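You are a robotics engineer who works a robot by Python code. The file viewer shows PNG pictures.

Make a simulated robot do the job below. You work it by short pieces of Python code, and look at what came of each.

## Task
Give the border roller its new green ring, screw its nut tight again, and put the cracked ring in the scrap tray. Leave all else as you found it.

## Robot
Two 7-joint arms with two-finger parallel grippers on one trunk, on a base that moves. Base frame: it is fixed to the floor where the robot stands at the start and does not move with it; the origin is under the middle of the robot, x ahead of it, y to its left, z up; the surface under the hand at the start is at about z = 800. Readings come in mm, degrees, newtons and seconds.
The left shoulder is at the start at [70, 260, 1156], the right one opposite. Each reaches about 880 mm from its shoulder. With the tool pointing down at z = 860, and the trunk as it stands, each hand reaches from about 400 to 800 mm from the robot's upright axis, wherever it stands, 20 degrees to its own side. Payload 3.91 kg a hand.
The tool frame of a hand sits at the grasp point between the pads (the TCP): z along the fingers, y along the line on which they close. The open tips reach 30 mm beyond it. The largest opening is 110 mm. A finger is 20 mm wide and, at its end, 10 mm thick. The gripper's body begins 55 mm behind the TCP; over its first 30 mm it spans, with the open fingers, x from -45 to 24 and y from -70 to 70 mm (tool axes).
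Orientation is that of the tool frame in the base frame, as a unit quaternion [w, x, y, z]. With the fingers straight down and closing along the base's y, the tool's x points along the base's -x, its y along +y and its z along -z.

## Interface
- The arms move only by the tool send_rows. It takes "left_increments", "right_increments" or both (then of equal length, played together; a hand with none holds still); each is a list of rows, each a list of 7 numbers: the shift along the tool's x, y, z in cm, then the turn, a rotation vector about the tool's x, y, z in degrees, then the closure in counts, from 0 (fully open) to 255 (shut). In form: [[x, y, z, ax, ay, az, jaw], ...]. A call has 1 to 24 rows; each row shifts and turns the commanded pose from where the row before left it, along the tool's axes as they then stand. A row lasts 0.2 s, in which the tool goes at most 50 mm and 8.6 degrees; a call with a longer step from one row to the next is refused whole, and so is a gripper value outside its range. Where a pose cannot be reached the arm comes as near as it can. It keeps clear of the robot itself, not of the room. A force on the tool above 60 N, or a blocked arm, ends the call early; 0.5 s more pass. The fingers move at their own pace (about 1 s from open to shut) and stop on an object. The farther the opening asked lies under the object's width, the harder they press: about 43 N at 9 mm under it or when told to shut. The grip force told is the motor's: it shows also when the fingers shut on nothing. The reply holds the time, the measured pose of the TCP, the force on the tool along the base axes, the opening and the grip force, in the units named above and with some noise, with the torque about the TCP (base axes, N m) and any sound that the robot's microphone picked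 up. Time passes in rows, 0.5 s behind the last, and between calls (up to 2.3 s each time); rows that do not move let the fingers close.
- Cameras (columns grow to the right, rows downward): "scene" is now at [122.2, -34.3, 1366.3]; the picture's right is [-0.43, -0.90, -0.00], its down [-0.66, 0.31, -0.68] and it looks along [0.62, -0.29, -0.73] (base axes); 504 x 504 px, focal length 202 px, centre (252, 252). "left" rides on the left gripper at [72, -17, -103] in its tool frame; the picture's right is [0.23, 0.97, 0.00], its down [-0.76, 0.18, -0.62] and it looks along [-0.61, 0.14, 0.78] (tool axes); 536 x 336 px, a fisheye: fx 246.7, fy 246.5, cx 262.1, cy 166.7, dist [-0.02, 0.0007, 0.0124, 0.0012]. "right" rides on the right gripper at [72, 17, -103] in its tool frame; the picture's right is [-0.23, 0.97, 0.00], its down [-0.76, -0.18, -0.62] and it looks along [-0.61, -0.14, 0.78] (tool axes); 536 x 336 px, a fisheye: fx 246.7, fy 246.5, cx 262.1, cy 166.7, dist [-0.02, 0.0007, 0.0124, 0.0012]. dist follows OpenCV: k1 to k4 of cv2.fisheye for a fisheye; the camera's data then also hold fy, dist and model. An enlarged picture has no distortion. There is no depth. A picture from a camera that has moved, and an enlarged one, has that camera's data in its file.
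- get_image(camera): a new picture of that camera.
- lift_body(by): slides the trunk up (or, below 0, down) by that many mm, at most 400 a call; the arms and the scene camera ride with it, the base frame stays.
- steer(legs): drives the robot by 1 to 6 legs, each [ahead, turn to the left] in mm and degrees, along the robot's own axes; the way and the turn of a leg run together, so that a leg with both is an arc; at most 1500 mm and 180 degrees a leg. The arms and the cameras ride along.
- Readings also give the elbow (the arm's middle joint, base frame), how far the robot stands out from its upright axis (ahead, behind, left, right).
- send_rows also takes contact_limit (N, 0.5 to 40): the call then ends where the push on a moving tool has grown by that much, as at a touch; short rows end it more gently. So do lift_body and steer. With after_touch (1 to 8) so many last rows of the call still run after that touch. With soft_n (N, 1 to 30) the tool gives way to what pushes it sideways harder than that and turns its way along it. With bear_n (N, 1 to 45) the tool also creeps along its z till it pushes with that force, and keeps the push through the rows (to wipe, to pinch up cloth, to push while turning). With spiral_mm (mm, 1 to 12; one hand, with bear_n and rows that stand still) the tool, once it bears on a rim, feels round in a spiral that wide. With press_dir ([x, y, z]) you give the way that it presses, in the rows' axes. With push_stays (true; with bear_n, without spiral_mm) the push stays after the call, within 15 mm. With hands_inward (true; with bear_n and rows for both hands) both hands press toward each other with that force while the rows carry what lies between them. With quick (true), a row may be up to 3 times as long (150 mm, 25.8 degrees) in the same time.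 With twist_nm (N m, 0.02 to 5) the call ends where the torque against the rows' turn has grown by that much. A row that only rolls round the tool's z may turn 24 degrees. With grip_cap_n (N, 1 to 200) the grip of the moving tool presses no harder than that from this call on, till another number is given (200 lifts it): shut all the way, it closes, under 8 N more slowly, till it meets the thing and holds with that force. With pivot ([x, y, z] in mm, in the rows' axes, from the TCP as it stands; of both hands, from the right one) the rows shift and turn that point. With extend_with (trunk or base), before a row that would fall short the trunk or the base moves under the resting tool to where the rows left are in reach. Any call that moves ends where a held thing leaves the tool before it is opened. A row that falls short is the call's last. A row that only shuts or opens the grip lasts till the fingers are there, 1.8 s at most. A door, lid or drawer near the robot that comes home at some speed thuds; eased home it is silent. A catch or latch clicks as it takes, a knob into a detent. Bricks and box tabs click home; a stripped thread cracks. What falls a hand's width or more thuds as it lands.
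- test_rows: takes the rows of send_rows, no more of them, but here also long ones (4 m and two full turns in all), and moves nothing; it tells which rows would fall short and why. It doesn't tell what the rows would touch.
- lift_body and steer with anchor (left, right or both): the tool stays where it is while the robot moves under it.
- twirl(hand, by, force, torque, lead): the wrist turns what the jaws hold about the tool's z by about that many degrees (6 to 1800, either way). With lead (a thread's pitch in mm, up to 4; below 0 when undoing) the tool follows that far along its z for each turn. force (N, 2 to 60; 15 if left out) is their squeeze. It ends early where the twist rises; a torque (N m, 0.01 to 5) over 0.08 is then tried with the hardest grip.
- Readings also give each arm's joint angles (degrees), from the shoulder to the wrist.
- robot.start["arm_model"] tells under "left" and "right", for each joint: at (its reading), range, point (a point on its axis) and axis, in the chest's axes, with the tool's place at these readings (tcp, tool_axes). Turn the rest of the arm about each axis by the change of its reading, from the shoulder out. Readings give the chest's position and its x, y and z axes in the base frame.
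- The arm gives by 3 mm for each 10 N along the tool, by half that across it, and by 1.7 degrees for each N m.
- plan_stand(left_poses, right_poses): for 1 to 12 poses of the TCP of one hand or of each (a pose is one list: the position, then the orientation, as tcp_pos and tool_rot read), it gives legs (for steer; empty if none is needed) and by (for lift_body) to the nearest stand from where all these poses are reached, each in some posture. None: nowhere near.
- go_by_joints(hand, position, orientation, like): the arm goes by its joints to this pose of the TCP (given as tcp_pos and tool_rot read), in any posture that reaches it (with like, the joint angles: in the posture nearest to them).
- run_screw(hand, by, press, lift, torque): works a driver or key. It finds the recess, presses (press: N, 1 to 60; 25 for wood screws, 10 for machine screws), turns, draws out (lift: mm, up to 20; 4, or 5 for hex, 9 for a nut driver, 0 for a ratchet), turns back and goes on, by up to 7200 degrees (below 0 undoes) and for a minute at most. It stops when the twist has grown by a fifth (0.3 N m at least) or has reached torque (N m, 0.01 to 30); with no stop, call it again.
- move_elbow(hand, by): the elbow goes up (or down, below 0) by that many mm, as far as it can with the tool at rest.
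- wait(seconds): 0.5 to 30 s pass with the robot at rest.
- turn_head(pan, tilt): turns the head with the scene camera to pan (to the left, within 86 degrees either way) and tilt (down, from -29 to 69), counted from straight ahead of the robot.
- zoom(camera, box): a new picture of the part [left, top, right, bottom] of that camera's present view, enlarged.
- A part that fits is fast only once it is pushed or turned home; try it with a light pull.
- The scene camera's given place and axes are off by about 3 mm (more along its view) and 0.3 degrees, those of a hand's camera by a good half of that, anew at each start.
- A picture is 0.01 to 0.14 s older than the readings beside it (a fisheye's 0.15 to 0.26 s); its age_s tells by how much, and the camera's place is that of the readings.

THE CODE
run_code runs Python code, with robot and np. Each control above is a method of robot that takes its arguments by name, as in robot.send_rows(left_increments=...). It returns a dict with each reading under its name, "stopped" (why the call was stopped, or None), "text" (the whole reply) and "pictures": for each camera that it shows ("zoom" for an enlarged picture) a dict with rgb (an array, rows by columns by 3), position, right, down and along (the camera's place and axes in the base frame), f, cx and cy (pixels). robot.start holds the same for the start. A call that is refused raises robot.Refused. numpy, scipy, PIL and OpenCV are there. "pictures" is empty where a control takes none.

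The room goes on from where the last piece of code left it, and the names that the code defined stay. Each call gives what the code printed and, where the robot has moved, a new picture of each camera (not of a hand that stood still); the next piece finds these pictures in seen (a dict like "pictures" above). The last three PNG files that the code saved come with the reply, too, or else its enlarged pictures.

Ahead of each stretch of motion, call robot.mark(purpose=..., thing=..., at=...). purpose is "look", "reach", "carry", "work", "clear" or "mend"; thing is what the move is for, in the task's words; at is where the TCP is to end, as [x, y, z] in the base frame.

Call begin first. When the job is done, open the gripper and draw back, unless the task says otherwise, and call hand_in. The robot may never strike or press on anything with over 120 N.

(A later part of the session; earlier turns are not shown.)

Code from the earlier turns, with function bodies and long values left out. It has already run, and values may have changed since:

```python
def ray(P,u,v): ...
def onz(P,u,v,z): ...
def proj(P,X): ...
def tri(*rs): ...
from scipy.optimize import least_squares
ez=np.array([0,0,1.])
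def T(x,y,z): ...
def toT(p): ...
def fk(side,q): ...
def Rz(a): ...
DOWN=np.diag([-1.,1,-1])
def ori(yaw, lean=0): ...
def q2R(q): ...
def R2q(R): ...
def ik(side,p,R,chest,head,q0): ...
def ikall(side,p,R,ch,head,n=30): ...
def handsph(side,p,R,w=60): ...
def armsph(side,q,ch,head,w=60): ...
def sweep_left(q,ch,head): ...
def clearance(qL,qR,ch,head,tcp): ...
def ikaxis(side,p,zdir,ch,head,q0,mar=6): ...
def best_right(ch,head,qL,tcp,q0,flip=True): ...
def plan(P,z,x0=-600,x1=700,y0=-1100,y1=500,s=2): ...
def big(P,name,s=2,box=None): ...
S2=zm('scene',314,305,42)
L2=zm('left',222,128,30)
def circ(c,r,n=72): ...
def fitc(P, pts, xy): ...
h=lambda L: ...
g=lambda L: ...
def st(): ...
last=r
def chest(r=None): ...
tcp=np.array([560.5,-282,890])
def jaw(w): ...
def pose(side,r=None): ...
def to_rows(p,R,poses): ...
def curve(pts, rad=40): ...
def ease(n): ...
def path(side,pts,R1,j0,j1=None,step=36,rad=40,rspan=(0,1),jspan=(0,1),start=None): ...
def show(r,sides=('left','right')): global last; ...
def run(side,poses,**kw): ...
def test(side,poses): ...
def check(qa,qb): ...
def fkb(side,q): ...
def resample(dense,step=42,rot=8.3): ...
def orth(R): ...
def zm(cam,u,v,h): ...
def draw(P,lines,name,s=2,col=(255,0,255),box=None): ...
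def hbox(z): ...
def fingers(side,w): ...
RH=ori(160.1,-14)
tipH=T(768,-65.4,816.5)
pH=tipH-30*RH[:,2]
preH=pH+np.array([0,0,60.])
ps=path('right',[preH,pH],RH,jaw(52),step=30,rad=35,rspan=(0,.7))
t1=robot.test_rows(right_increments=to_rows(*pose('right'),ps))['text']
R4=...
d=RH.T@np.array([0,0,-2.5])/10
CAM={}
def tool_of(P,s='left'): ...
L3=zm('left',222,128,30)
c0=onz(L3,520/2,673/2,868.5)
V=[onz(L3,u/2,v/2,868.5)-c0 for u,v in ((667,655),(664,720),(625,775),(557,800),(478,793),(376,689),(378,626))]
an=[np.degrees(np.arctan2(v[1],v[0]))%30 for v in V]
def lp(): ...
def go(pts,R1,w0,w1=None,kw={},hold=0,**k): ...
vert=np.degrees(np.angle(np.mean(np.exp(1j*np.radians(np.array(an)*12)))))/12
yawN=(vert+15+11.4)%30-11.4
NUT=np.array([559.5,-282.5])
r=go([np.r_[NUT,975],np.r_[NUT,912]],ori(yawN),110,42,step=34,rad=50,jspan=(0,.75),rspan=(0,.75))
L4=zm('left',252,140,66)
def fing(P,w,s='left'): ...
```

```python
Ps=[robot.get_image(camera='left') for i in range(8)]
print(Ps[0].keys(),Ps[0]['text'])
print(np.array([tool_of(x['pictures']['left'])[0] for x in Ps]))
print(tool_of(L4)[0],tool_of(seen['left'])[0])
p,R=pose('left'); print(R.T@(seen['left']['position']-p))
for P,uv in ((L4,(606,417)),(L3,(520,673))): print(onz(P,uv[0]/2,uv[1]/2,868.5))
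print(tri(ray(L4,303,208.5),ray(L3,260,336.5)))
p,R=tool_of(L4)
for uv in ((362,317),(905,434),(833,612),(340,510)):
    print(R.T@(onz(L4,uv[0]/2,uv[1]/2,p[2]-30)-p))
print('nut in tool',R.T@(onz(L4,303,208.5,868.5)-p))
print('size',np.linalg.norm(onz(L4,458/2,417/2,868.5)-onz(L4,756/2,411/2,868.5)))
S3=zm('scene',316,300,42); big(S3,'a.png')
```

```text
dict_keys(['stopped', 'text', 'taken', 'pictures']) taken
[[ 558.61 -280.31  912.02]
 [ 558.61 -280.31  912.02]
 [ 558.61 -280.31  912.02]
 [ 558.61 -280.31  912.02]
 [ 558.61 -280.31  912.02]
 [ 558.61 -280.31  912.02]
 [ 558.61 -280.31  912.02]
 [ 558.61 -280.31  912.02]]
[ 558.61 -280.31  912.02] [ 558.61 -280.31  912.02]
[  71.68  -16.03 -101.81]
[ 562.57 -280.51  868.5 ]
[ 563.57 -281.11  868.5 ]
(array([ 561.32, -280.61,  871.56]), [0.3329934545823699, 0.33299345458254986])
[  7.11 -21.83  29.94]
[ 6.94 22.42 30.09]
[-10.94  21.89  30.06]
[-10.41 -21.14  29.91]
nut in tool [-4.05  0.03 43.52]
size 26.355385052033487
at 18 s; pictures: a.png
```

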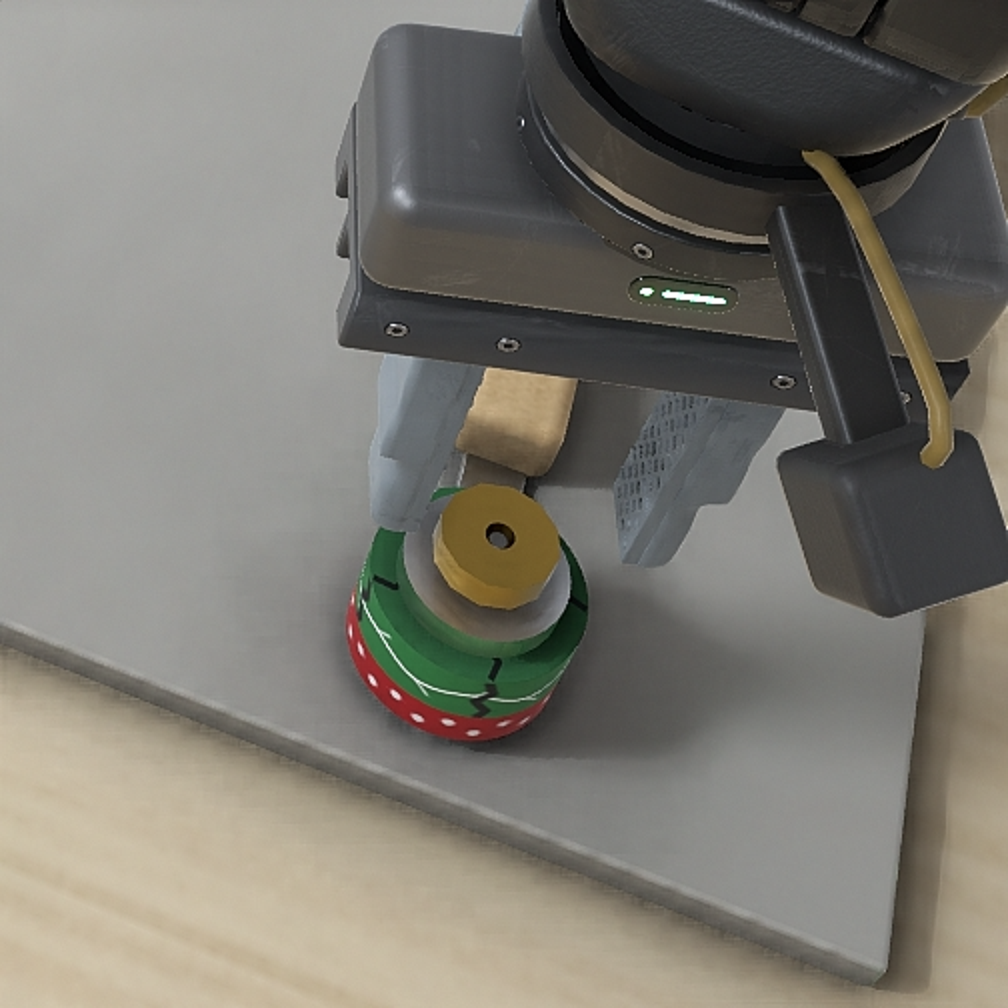

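```python
LOFF=np.array([1.2,-0.2,1.3])   # correction of the left camera's place, tool axes
def toolcam(P,off=None):
    # picture with its camera expressed in an upright hand frame: origin TCP, axes of DOWN (x=-tool x, y=tool y, z up)
    off=LOFF if off is None else off
    Q=dict(P); p,R=tool_of(P); Q['position']=DOWN@(CAM['left'][0]+off)
    for i,k in enumerate(('right','down','along')): Q[k]=DOWN@CAM['left'][1][:,i]
    return Q
Q=toolcam(L4)
print([onz(Q,u/2,v/2,-30) for u,v in ((362,317),(905,434),(833,612),(340,510))])
for z in (-42,-43.5,-45):
    print(z,'nut',onz(Q,303,208.5,z),'nut d',np.linalg.norm(onz(Q,458/2,417/2,z)-onz(Q,756/2,411/2,z)).round(2),
      'washer d',np.linalg.norm(onz(Q,407/2,335/2,z-13.5)-onz(Q,806/2,335/2,z-13.5)).round(2),'ring d',np.linalg.norm(onz(Q,353/2,295/2,z-21.5)-onz(Q,860/2,295/2,z-21.5)).round(2))
p,R=tool_of(L4)
draw(S3,fing(L4,42.7)+[circ([560.4,-280.8,868.5],13)],'a.png',5,box=(160,190,370,400))
```

```text
[array([ -8.92, -21.98, -30.  ]), array([ -8.83,  21.81, -30.  ]), array([  8.89,  21.3 , -30.  ]), array([  8.46, -21.3 , -30.  ])]
-42 nut [  1.38  -0.49 -42.  ] nut d 25.85 washer d 36.75 ring d 48.37
-43.5 nut [  2.16  -0.31 -43.5 ] nut d 26.12 washer d 37.1 ring d 48.81
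-45 nut [  2.94  -0.14 -45.  ] nut d 26.39 washer d 37.45 ring d 49.25
at 18 s; pictures: a.png
```

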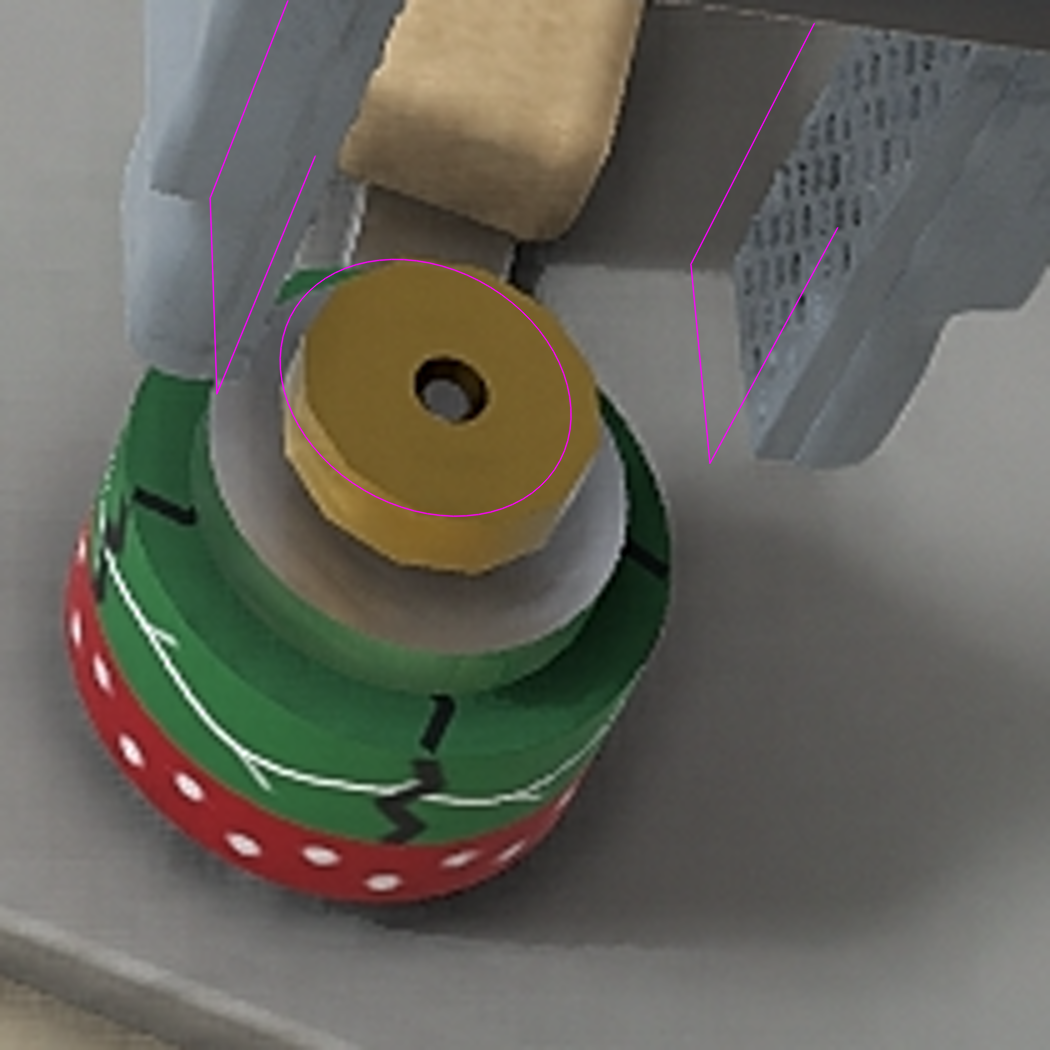

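```python
cmd=[np.array([558.3,-280.6,912.8]),ori(-5.4)]
def go(pts,R1,w0,w1=None,kw={},hold=0,extra=[],**k):
    global cmd
    s=tuple(cmd); ps=path('left',pts,R1,jaw(w0),None if w1 is None else jaw(w1),start=s,**k); ps+=[ps[-1]]*hold
    return play(ps+list(extra),**kw)
def play(ps,**kw):
    global cmd
    r=None
    n=int(np.ceil(len(ps)/24)); m=int(np.ceil(len(ps)/n))
    if n>1:
        t=robot.test_rows(left_increments=to_rows(*cmd,ps[::-1][::n][::-1]))['text']
        if 'every row' not in t: print('NOT RUN',len(ps),t); return None
    for i in range(n):
        part=ps[i*m:(i+1)*m]; rows=to_rows(*cmd,part)
        if n==1:
            t=robot.test_rows(left_increments=rows)['text']
            if 'every row' not in t: print('NOT RUN',len(rows),t); return None
        r=robot.send_rows(left_increments=rows,**kw)
        cmd=[np.array(part[-1][0],float),part[-1][1]]
        if r['stopped']: print('STOPPED: cmd is unsure'); break
    print(len(ps),'rows; cmd',cmd[0]); show(r); print('  by camera',lp()[0]); return r
tg=cmd[0]+Rz(-5.4)@np.array([3.0,-0.1,-24])
robot.mark(purpose="reach", thing="nut", at=[float(x) for x in tg])
r=go([tg+[0,0,14],tg],ori(-5.4),42,36,step=12,rad=6)
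L5=zm('left',252,140,66); big(L5,'a.png')
S4=zm('scene',316,300,42); big(S4,'b.png',5,(160,190,370,400))
```

```text
4 rows; cmd [ 561.28 -280.98  888.8 ]
t 19.5 stopped: None
left [562.2, -280.8, 890.0] yaw -5.4 z [-0.004, 0.006, -1.0] F [1.1, -0.3, -1.1] M [0.0, 0.03, -0.02] w 35.6 f 0.0 q [108.0, -14.0, -114.0, 92.0, -62.0, 16.0, -158.0]
right [703.5, -333.6, 846.8] yaw 159.9 z [-0.224, 0.088, -0.971] F [-0.2, 0.3, 7.2] M [0.0, 0.02, 0.02] w 24.9 f 43.3 q [97.0, -1.0, -125.0, 57.0, -69.0, 38.0, -24.0]
  > left joints allow a turn about the tool's z of: [20.0, -330.0]
  by camera [ 563.8  -281.62  888.  ]
at 19 s; pictures: scene, left, a.png, b.png
```

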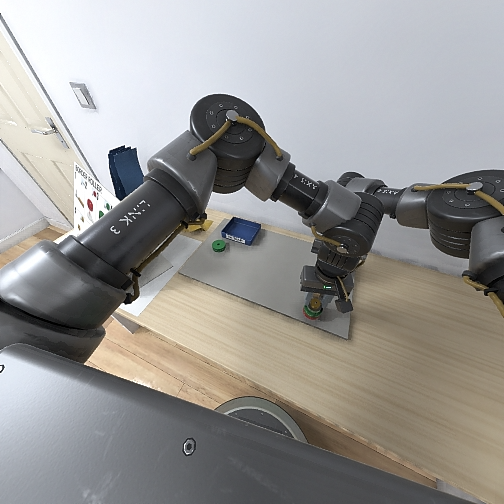

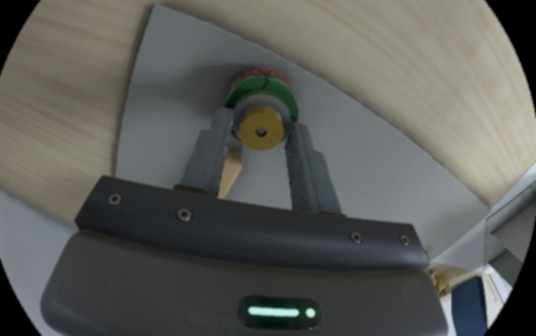

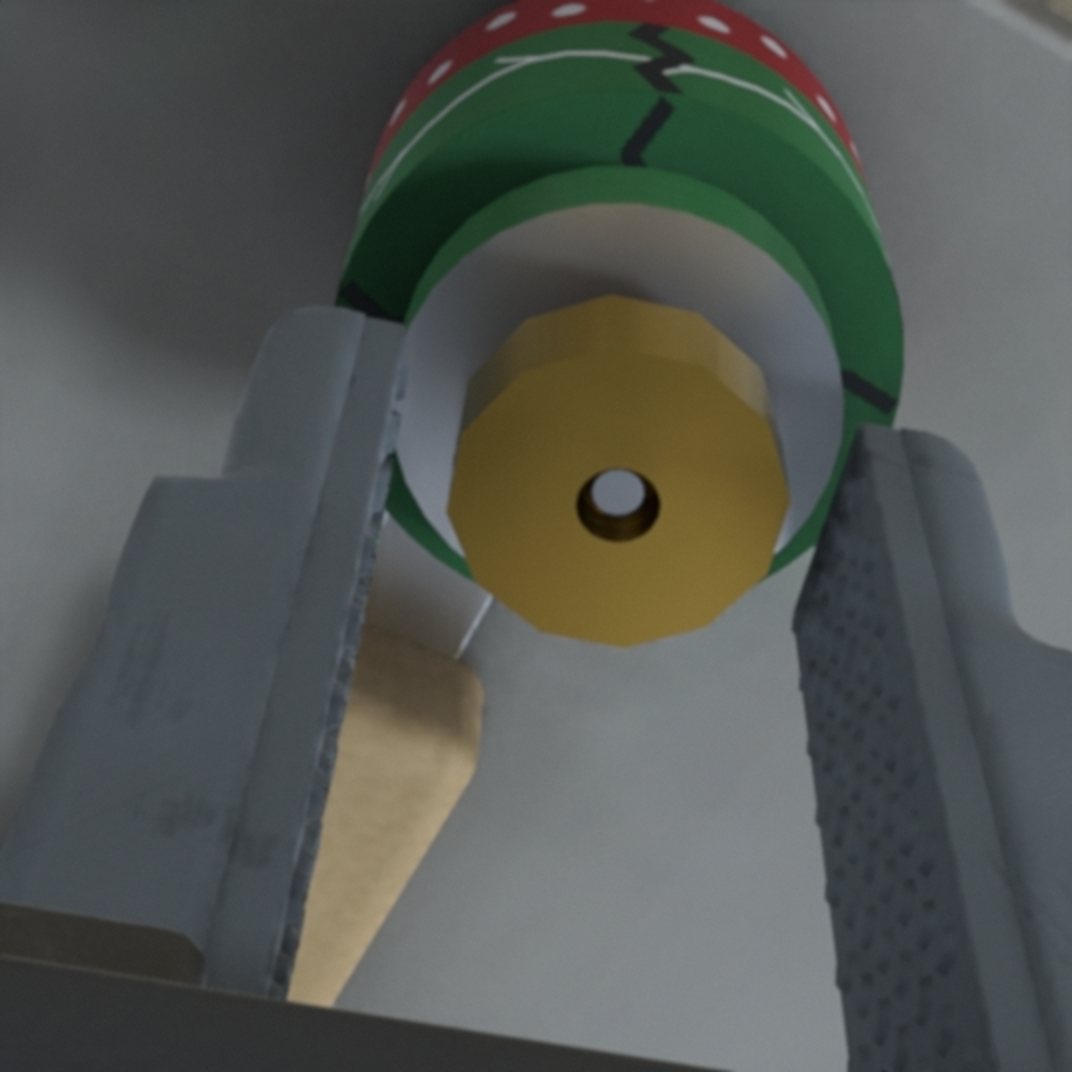

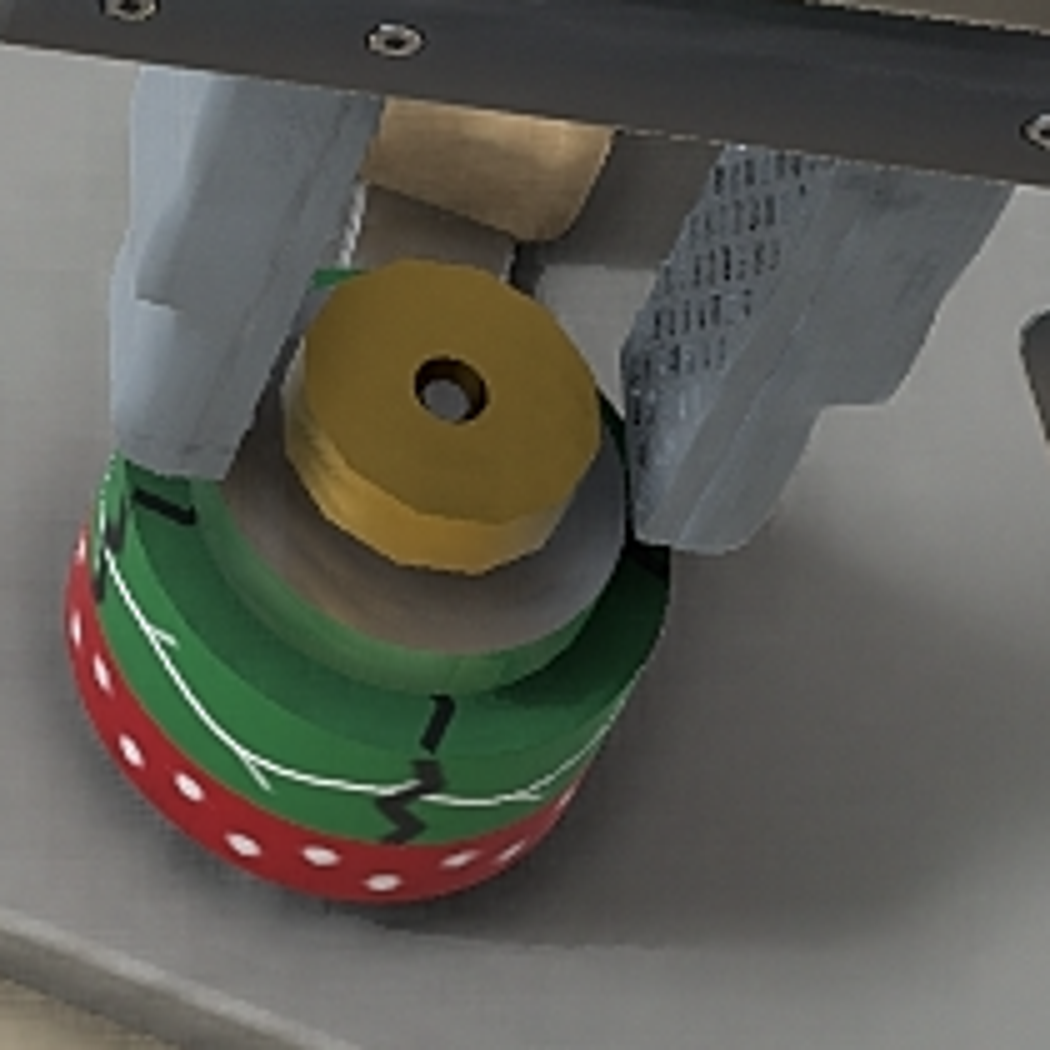

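```python
Q=toolcam(L5)
print([onz(Q,u/2,v/2,-30) for u,v in ((407,325),(860,425),(794,620))])
for z in (-19,-20.5,-22,-23.5):
    print(z,'nut',onz(Q,618/2,505/2,z),'nut d',np.linalg.norm(onz(Q,447/2,506/2,z)-onz(Q,790/2,497/2,z)).round(2),'hole d',np.linalg.norm(onz(Q,576/2,505/2,z)-onz(Q,660/2,505/2,z)).round(2),'tip d',np.linalg.norm(onz(Q,592/2,492/2,z-2)-onz(Q,645/2,492/2,z-2)).round(2))
xy=onz(Q,618/2,505/2,-22)[:2]
print('nut bottom',fitc(Q,h([(612,294),(700,314),(526,322),(760,368),(468,378)]),xy))
print('washer top',fitc(Q,h([(620,203),(843,410),(450,290),(790,285),(440,530),(800,522)]),xy))
print('washer bottom',fitc(Q,h([(620,165),(470,228),(770,225)]),xy))
print('green top',fitc(Q,h([(620,90),(904,345),(360,255),(860,200),(440,557),(790,562)]),xy))
print('stud tip',[onz(Q,618.5/2,492/2,z) for z in (-23,-24,-25)])
# scene: fingers vs nut
sp=lambda u,v:(160+u/5,190+v/5)
zt=859.3
a_,b_,c_=onz(S4,*sp(226,482),zt),onz(S4,*sp(636,542),zt),onz(S4,*sp(620,360),zt)
cen=(a_+b_)/2+(c_-b_)/2; print(np.linalg.norm(a_-b_),np.linalg.norm(c_-b_),cen)
for z in (-19,-20.5,-22,-23.5): print(z,Rz(5.4)@(onz(S4,*sp(451,389),zt+30+z)-cen))
```

```text
[array([ -9.05, -18.51, -30.  ]), array([ -8.78,  18.05, -30.  ]), array([ 10.45,  18.27, -30.  ])]
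-19 nut [ -3.57  -0.58 -19.  ] nut d 25.85 hole d 6.34 tip d 4.04
-20.5 nut [ -2.7   -0.37 -20.5 ] nut d 26.17 hole d 6.42 tip d 4.09
-22 nut [ -1.84  -0.17 -22.  ] nut d 26.49 hole d 6.49 tip d 4.14
-23.5 nut [ -0.97   0.03 -23.5 ] nut d 26.81 hole d 6.57 tip d 4.19
nut bottom (array([ 73.49, 101.9 ]), np.float64(0.0))
washer top (array([ 73.49, 101.9 ]), np.float64(0.0))
washer bottom (array([ 73.49, 101.9 ]), np.float64(0.0))
green top (array([ 73.49, 101.9 ]), np.float64(0.0))
stud tip [array([ -2.4 ,  -0.26, -23.  ]), array([ -1.83,  -0.13, -24.  ]), array([ -1.26,   0.  , -25.  ])]
36.77541565331722 18.69544649911838 [ 562.15 -283.03  859.3 ]
-19 [-2.91  0.25 11.  ]
-20.5 [-2.01 -0.14  9.5 ]
-22 [-1.11 -0.53  8.  ]
-23.5 [-0.21 -0.92  6.5 ]
at 19 s; pictures: none, as the robot has not moved
```

```python
def fitc(P,pts,xy,z0=-35):
    def f(x): return [np.linalg.norm(onz(P,u,v,x[1])[:2]-xy)-x[0] for u,v in pts]
    s=least_squares(f,[20,z0]); return s.x,np.abs(s.fun).max().round(2)
xy=onz(Q,618/2,505/2,-21.5)[:2]
print('nut bottom',fitc(Q,h([(612,294),(700,314),(526,322),(760,368),(468,378)]),xy))
print('washer top',fitc(Q,h([(620,203),(843,410),(450,290),(790,285),(440,530),(800,522)]),xy))
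print('green top',fitc(Q,h([(620,90),(904,345),(360,255),(860,200),(440,557),(790,562)]),xy))
print(S2['position'],S3['position'],S4['position'])
print('right fingertip before',onz(S4,*sp(755,458),883.3)+Rz(-5.4)@[0,21.35,0],'after',b_+Rz(-5.4)@[0,17.8,0])
tg=cmd[0]+Rz(-5.4)@np.array([-2.0,-0.3,0])
robot.mark(purpose="reach", thing="nut", at=[float(x) for x in tg])
r=play([(tg,ori(-5.4),jaw(31))])
L6=zm('left',252,140,66); big(L6,'a.png')
```

```text
nut bottom (array([ 13.3 , -30.13]), np.float64(0.15))
washer top (array([ 18.28, -34.49]), np.float64(0.63))
green top (array([ 24.51, -42.88]), np.float64(0.6))
[ 275.8 -125.5 1366.3] [ 274.7 -125.7 1366.8] [ 274.8 -125.7 1366.8]
right fingertip before [ 548.68 -282.77  883.3 ] after [ 552.64 -282.73  859.3 ]
1 rows; cmd [ 559.26 -281.09  888.8 ]
t 20.2 stopped: None
left [561.5, -281.4, 889.4] yaw -5.4 z [-0.002, 0.006, -1.0] F [-0.2, 0.4, 0.1] M [-0.01, 0.01, -0.01] w 31.3 f 0.0 q [108.0, -14.0, -114.0, 92.0, -62.0, 16.0, -158.0]
right [703.5, -333.6, 846.8] yaw 159.9 z [-0.224, 0.088, -0.971] F [0.5, -0.2, 7.0] M [0.02, 0.05, -0.04] w 24.9 f 42.7 q [97.0, -1.0, -125.0, 57.0, -69.0, 38.0, -24.0]
  > left joints allow a turn about the tool's z of: [20.0, -330.0]
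  by camera [ 561.51 -281.95  888.53]
at 20 s; pictures: scene, left, a.png
```

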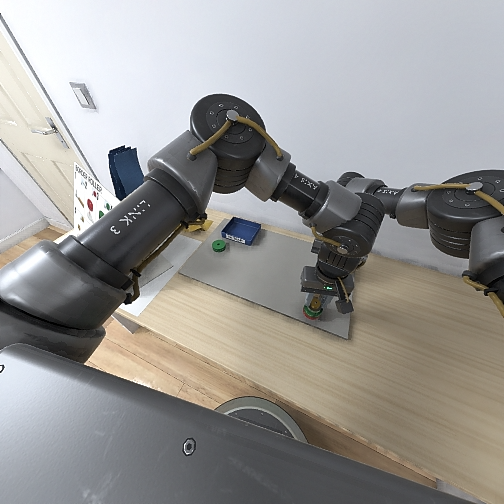

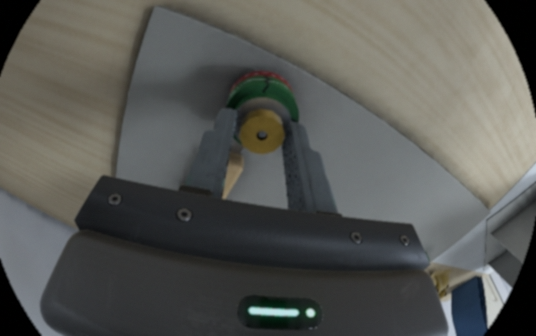

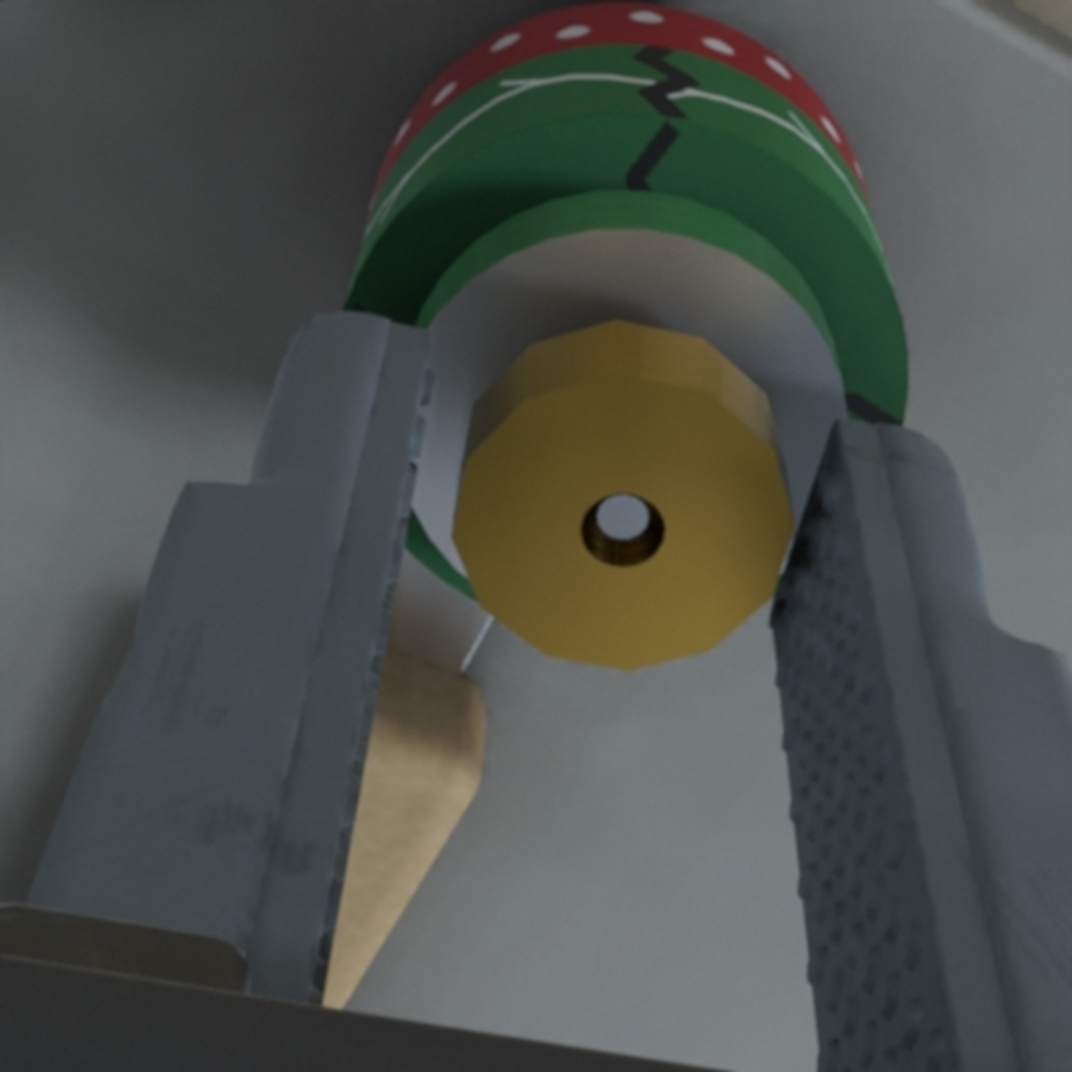

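```python
robot.mark(purpose="work", thing="nut", at=[561,-281.5,889])
yaw=-5.4
r=play([(cmd[0],ori(yaw),255)])
for d in (2,3):
    yaw+=d
    r=play([(cmd[0],ori(yaw),255)])
    if abs(r['left_wrist_torque'][2])>0.9: break
L7=zm('left',252,140,66); big(L7,'a.png')
```

```text
1 rows; cmd [ 559.26 -281.09  888.8 ]
t 20.8 stopped: None
left [561.2, -281.0, 889.6] yaw -5.4 z [-0.002, 0.006, -1.0] F [-0.3, 0.3, -0.3] M [0.02, -0.01, 0.0] w 25.0 f 42.8 q [108.0, -14.0, -114.0, 92.0, -62.0, 16.0, -158.0]
right [703.5, -333.6, 846.8] yaw 159.9 z [-0.224, 0.088, -0.971] F [-0.1, -0.6, 6.8] M [-0.02, 0.07, 0.04] w 24.9 f 43.4 q [97.0, -1.0, -125.0, 57.0, -69.0, 38.0, -24.0]
  > left_mean force: [-0.19, 0.4, 0.07]
  > right_mean force: [-0.61, -0.01, 7.01]
  > left joints allow a turn about the tool's z of: [20.0, -330.0]
  by camera [ 561.15 -281.5   888.67]
1 rows; cmd [ 559.26 -281.09  888.8 ]
t 21.3 stopped: None
left [561.3, -282.4, 889.7] yaw -3.9 z [-0.002, 0.006, -1.0] F [0.4, 1.7, 0.3] M [0.03, 0.01, -0.32] w 25.0 f 42.5 q [107.0, -14.0, -114.0, 92.0, -62.0, 16.0, -156.0]
right [703.5, -333.7, 846.8] yaw 160.4 z [-0.227, 0.086, -0.97] F [-0.9, 0.9, 7.8] M [-0.01, 0.1, 0.15] w 24.9 f 42.9 q [97.0, -1.0, -125.0, 57.0, -69.0, 38.0, -24.0]
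  > left joints allow a turn about the tool's z of: [20.0, -330.0]
  by camera [ 561.41 -283.27  888.88]
1 rows; cmd [ 559.26 -281.09  888.8 ]
t 21.7 stopped: None
left [561.3, -282.4, 889.7] yaw -1.1 z [-0.002, 0.006, -1.0] F [-0.8, -0.2, -0.8] M [0.01, 0.03, -0.33] w 25.0 f 42.7 q [107.0, -14.0, -113.0, 92.0, -62.0, 16.0, -154.0]
right [703.5, -333.7, 846.8] yaw 160.5 z [-0.227, 0.083, -0.97] F [-0.2, -0.4, 7.3] M [-0.01, 0.1, 0.14] w 24.9 f 43.2 q [97.0, -1.0, -125.0, 57.0, -69.0, 38.0, -24.0]
  > left joints allow a turn about the tool's z of: [30.0, -330.0]
  by camera [ 562.02 -283.35  888.95]
at 22 s; pictures: scene, left, a.png
```

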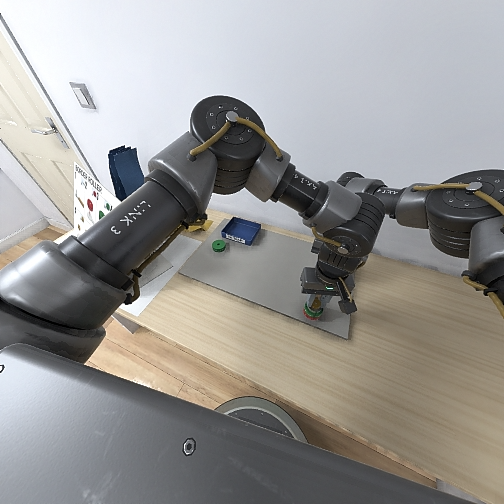

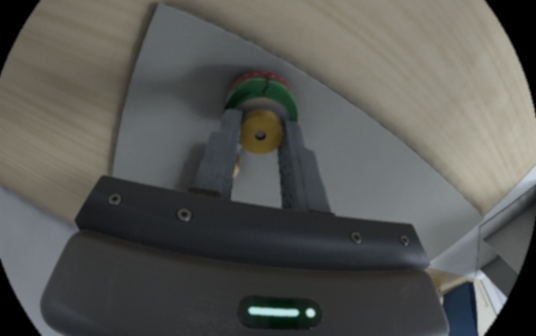

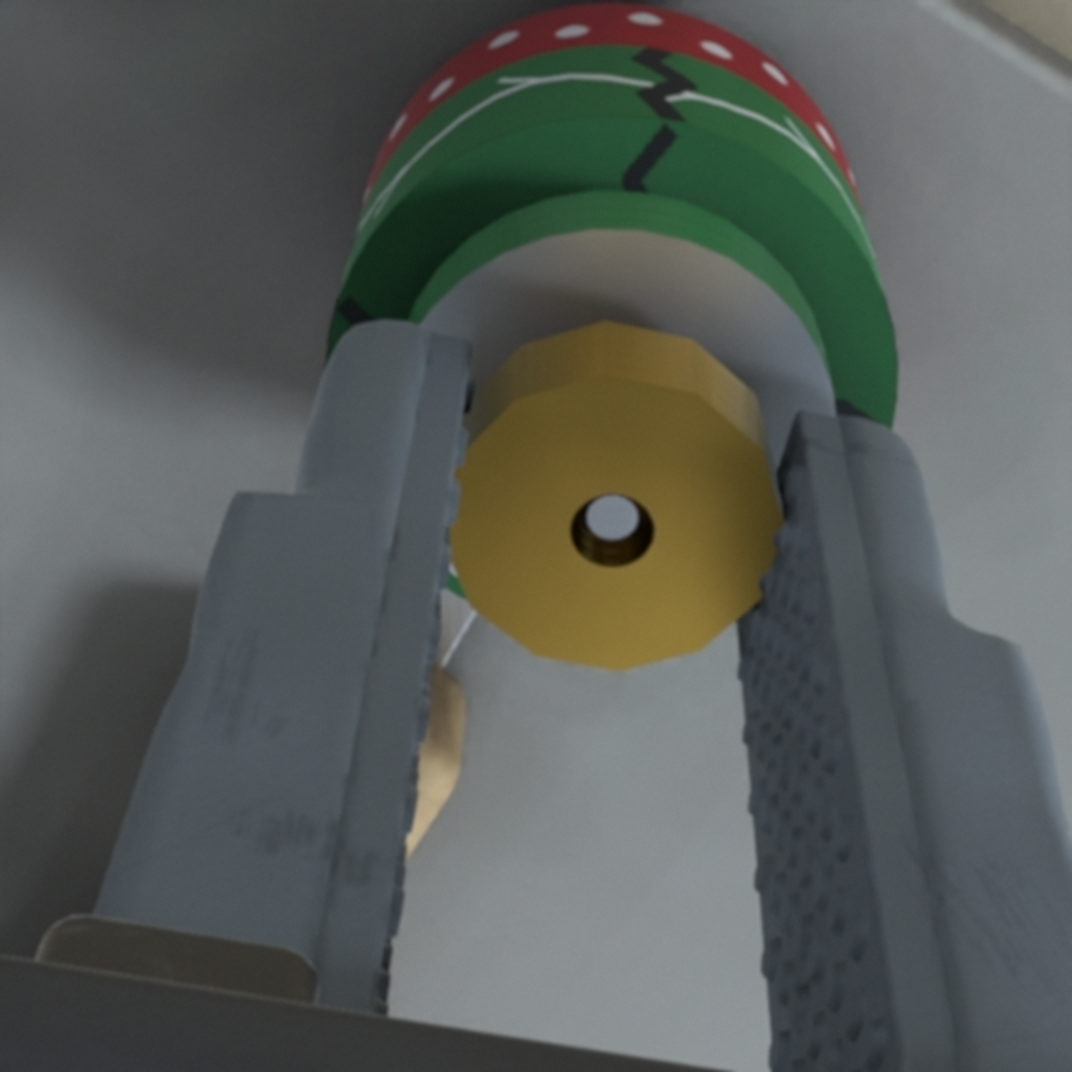

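```python
robot.mark(purpose="work", thing="nut", at=[561,-281.5,889.5])
def turn(dy,n,dz=0,j=255,**kw):
    global yaw
    p=cmd[0].copy(); ps=[(p+[0,0,dz*(i+1)/n],ori(yaw+dy*(i+1)/n),j) for i in range(n)]
    r=play(ps,**kw)
    if r is not None: yaw+=dy
    return r
r=turn(40,3,0.1)
if abs(r['left_wrist_torque'][2])<0.5: r=turn(135,7,0.4)
L8=zm('left',252,140,66); big(L8,'a.png')
S5=zm('scene',316,300,42); big(S5,'b.png',5,(160,190,370,400))
```

```text
3 rows; cmd [ 559.26 -281.09  888.9 ]
t 22.7 stopped: None
left [561.4, -281.3, 889.2] yaw 39.8 z [-0.001, 0.004, -1.0] F [-2.6, 0.9, 2.0] M [-0.03, 0.1, -0.06] w 25.0 f 43.2 q [103.0, -12.0, -108.0, 91.0, -69.0, 13.0, -115.0]
right [703.5, -333.7, 846.8] yaw 160.4 z [-0.227, 0.084, -0.97] F [1.1, 0.3, 5.8] M [0.02, 0.11, 0.14] w 24.9 f 42.8 q [97.0, -1.0, -125.0, 57.0, -69.0, 38.0, -24.0]
  > left joints allow a turn about the tool's z of: [70.0, -290.0]
  by camera [ 562.49 -281.41  888.88]
7 rows; cmd [ 559.26 -281.09  889.3 ]
t 24.5 stopped: None
left [560.1, -280.0, 890.6] yaw 174.8 z [-0.004, -0.002, -1.0] F [-7.0, 2.4, 0.7] M [-0.06, 0.02, -0.02] w 25.0 f 43.8 q [102.0, -12.0, -106.0, 91.0, -72.0, 12.0, 19.0]
right [705.5, -332.7, 846.6] yaw 159.9 z [-0.227, 0.087, -0.97] F [1.1, -0.6, 5.6] M [0.07, 0.09, -0.03] w 24.9 f 43.0 q [97.0, -1.0, -125.0, 56.0, -69.0, 38.0, -24.0]
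  > left joints allow a turn about the tool's z of: [190.0, -150.0]
  by camera [ 560.66 -280.08  888.62]
at 25 s; pictures: scene, left, a.png, b.png
```

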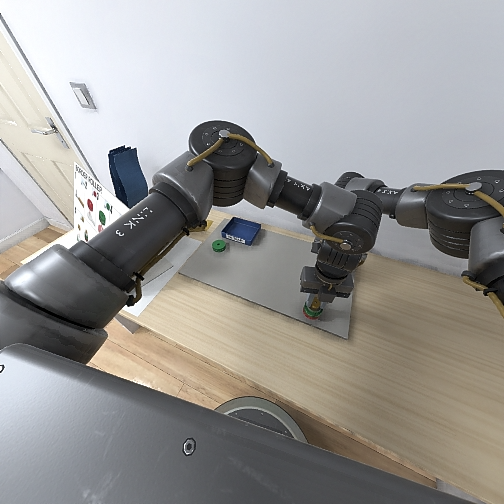

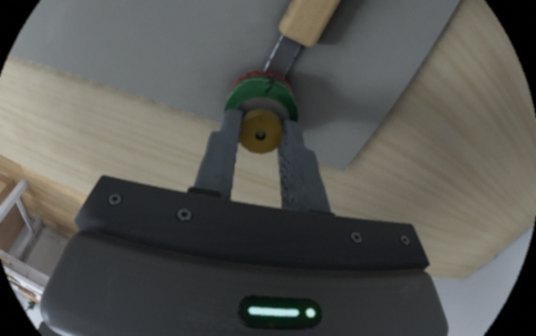

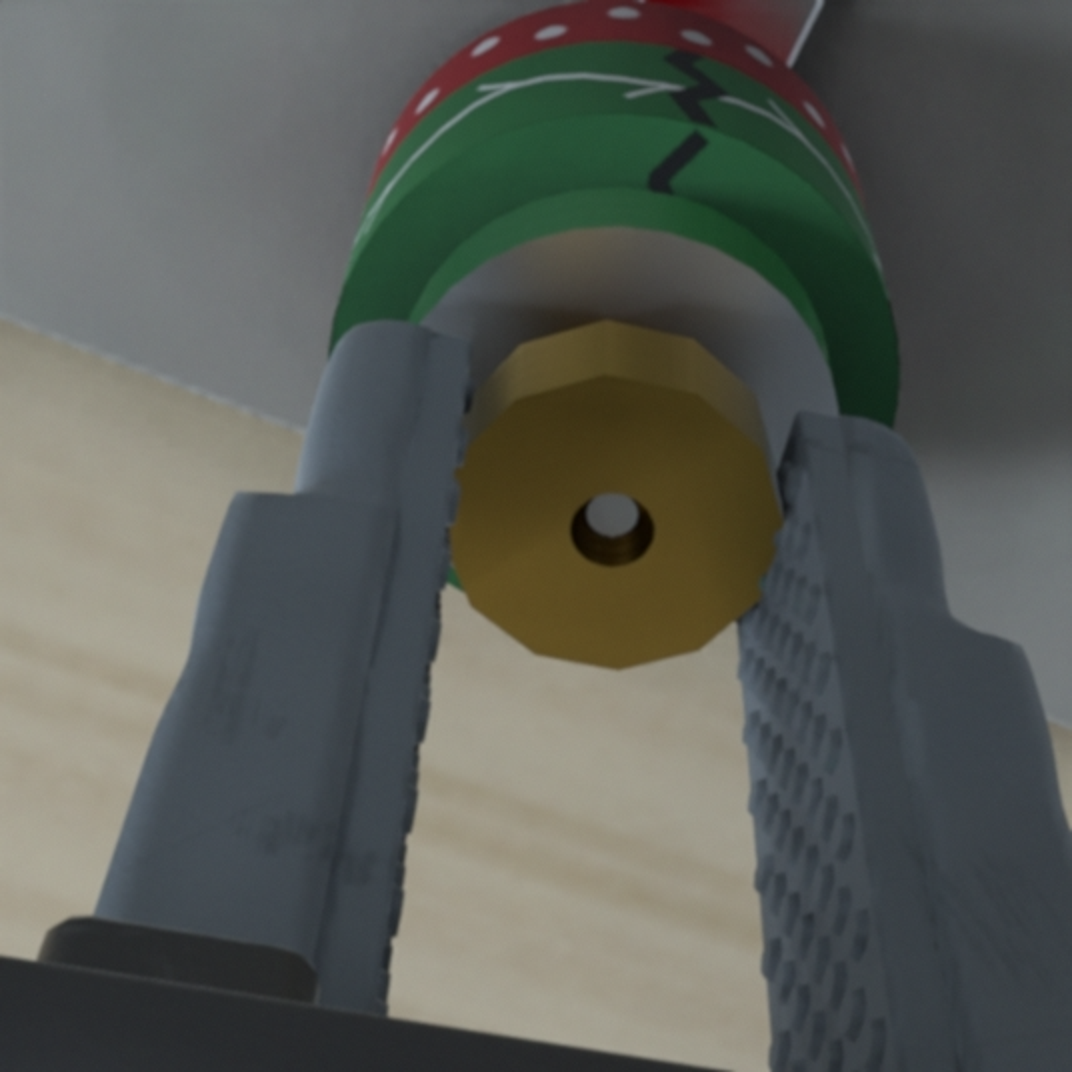

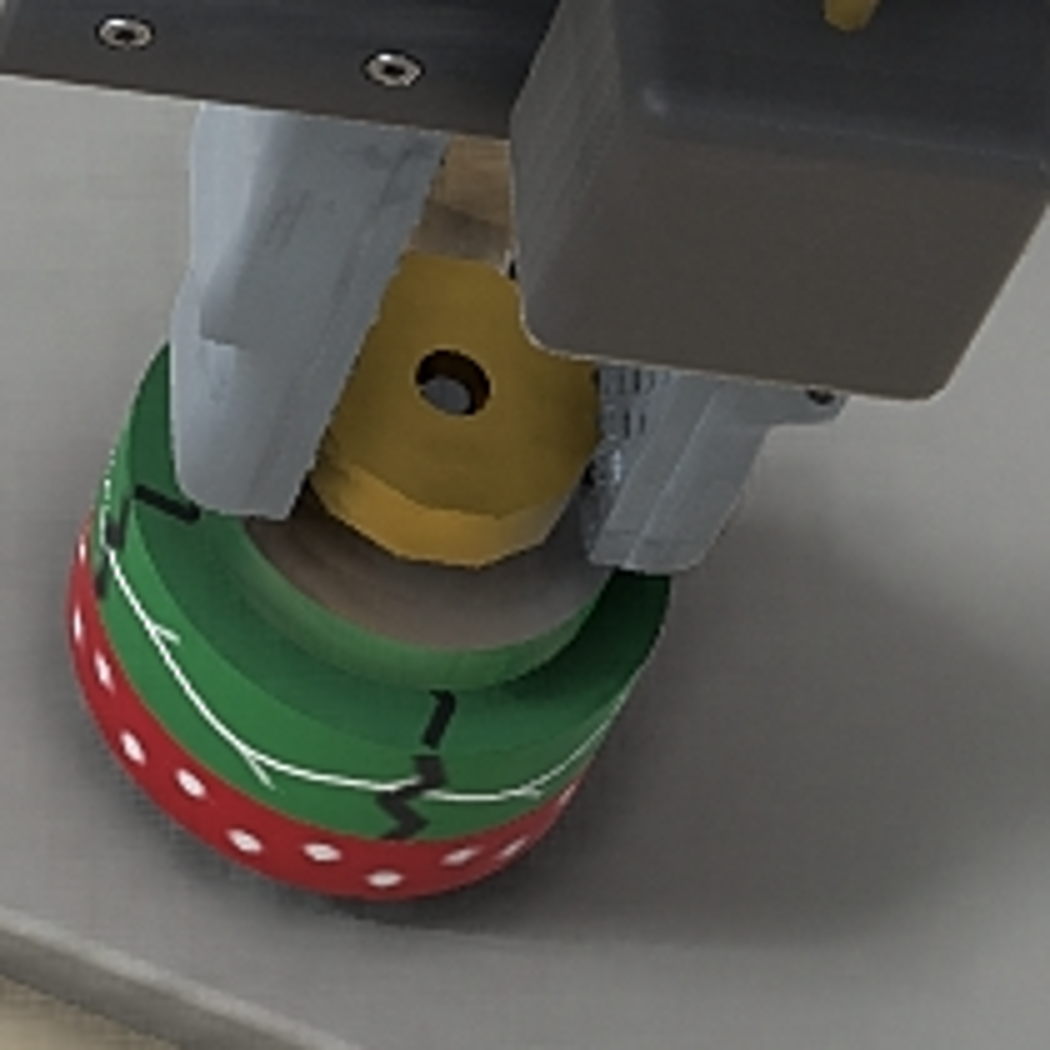

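```python
robot.mark(purpose="work", thing="nut", at=[561,-281,893])
r=robot.twirl(hand='left',by=-900,force=15,lead=-1.0); show(r); print(lp()[0])
L9=zm('left',252,140,66); big(L9,'a.png')
S6=zm('scene',316,300,42); big(S6,'b.png',5,(160,190,370,400))
```

```text
t 64.4 stopped: None
left [559.1, -281.3, 894.1] yaw 175.9 z [-0.008, 0.006, -1.0] F [1.6, 0.7, -0.5] M [-0.01, -0.04, 0.01] w 39.7 f 0.1 q [103.0, -12.0, -106.0, 91.0, -71.0, 13.0, 20.0]
right [705.3, -332.8, 846.5] yaw 160.0 z [-0.223, 0.086, -0.971] F [0.0, 0.9, 5.7] M [-0.13, -0.36, -0.05] w 24.9 f 42.6 q [97.0, -0.0, -125.0, 57.0, -69.0, 37.0, -23.0]
  > left_mean force: [0.05, -0.11, -1.03]
  > right_mean force: [0.83, 0.24, 6.24]
  > fingers rolled: -900.0
  > strokes: 7
[ 560.18 -281.69  892.81]
at 64 s; pictures: scene, left, a.png, b.png
```

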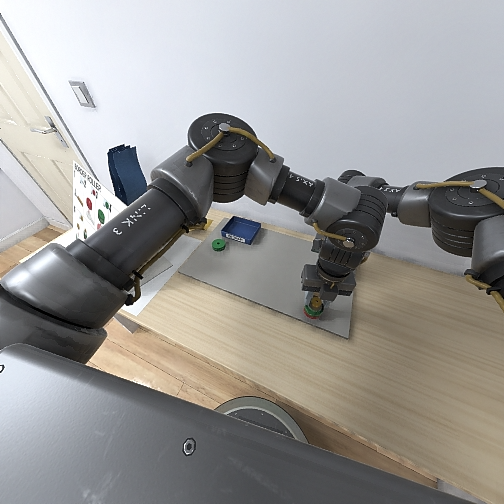

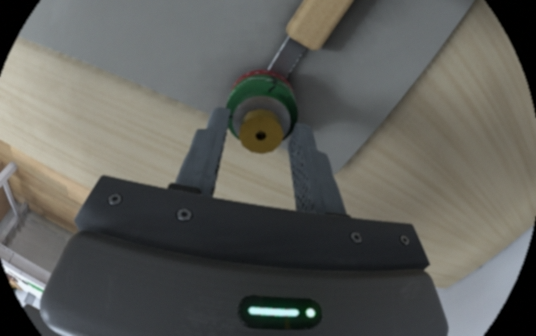

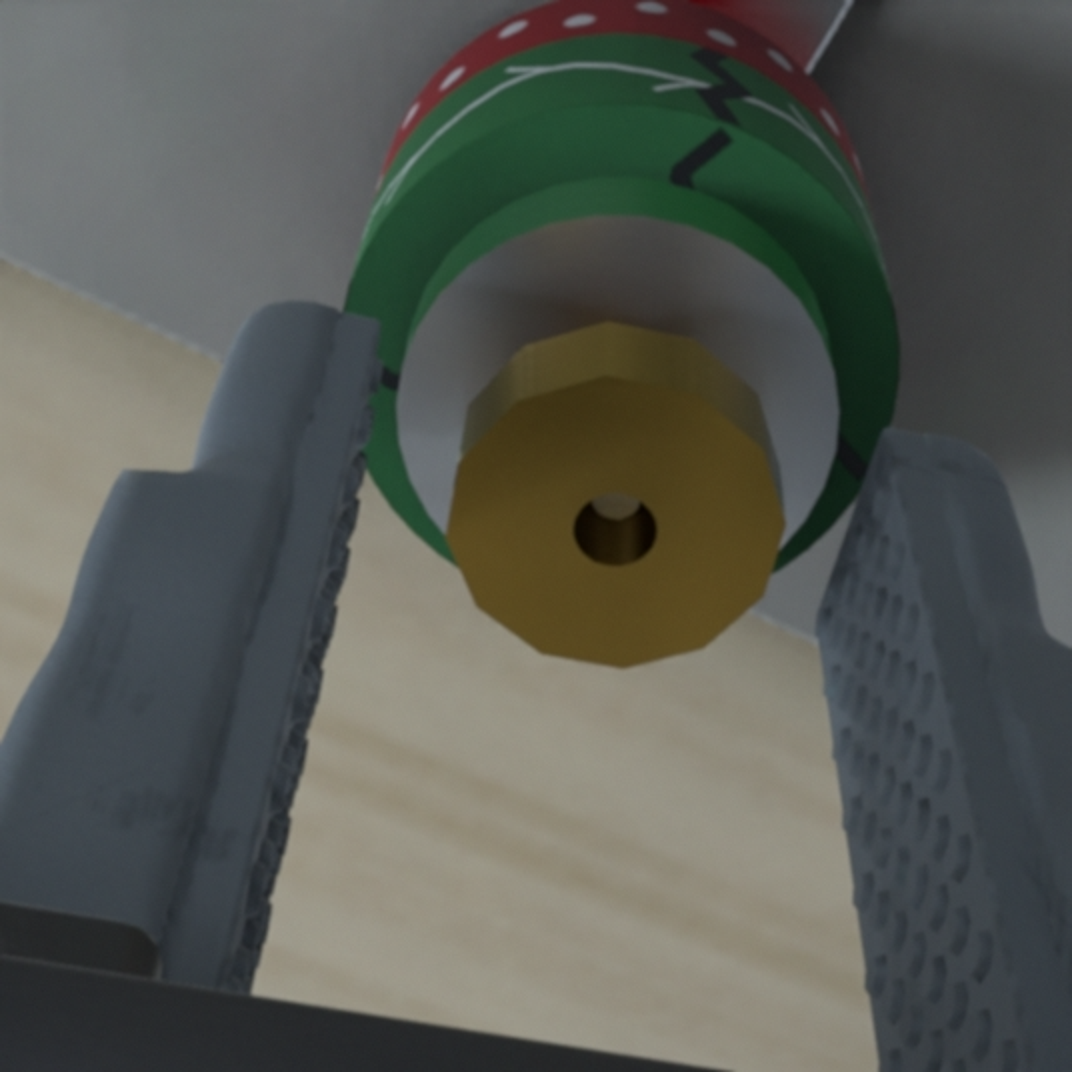

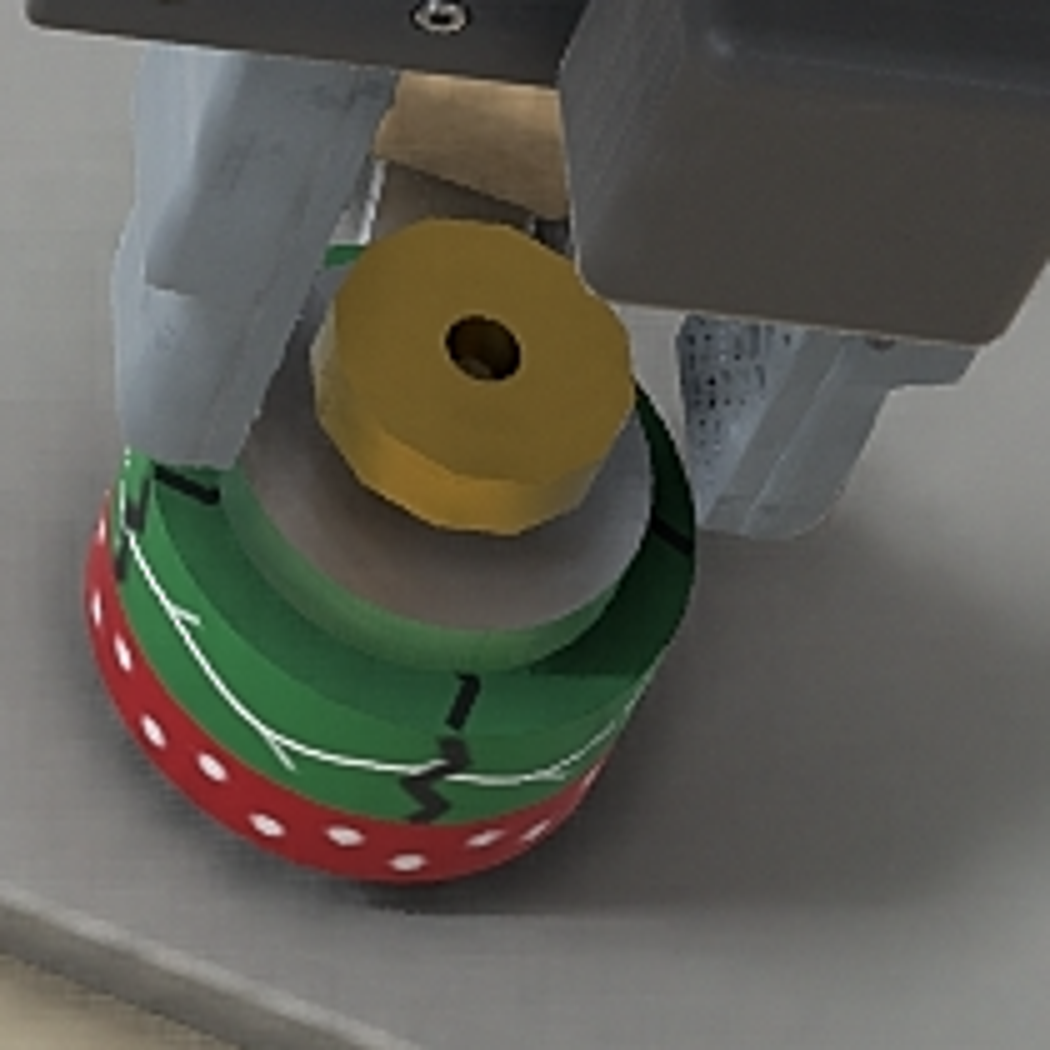

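```python
print(last['robot x, y, heading'],last['chest position'],last['chest axes'])
print(S5['position'],S6['position'],np.round(S5['along'],4).tolist(),np.round(S6['along'],4).tolist())
robot.mark(purpose="work", thing="nut", at=[560,-281,897])
r=robot.twirl(hand='left',by=-1620,force=15,lead=-1.0); show(r); print(lp()[0])
print(last['robot x, y, heading'],last['chest position'],last['chest axes'])
L10=zm('left',252,140,66); big(L10,'a.png')
S7=zm('scene',316,300,42); big(S7,'b.png',5,(160,180,370,390))
```

```text
[150.1, -119.5, -11.4] [146.9, -120.1, 1151.0] [[0.9801, -0.1983, 0.0004], [0.1983, 0.9801, -0.0001], [-0.0004, 0.0001, 1.0]]
[ 274.6 -125.3 1366.9] [ 275.  -125.7 1362. ] [0.6811, 0.0415, -0.731] [0.6808, 0.0418, -0.7312]
t 104.7 stopped: it has come off its thread and is still held
left [561.0, -280.6, 900.6] yaw -53.2 z [-0.013, -0.004, -1.0] F [1.1, -1.0, -1.1] M [-0.02, 0.02, 0.01] w 25.7 f 12.3 q [100.0, -11.0, -100.0, 90.0, -78.0, 10.0, 149.0]
right [705.6, -332.8, 846.4] yaw 160.0 z [-0.223, 0.086, -0.971] F [-1.9, 0.3, 1.6] M [-0.12, -0.23, 0.0] w 24.9 f 42.8 q [98.0, -0.0, -124.0, 58.0, -69.0, 37.0, -23.0]
  > fingers rolled: -850.0
  > strokes: 6
  > stopped: it has come off its thread and is still held
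[ 561.06 -281.71  899.03]
[150.1, -119.5, -11.4] [147.4, -120.3, 1150.9] [[0.9801, -0.1984, -0.0001], [0.1984, 0.9801, 0.0], [0.0001, -0.0001, 1.0]]
at 105 s; pictures: scene, left, a.png, b.png
```

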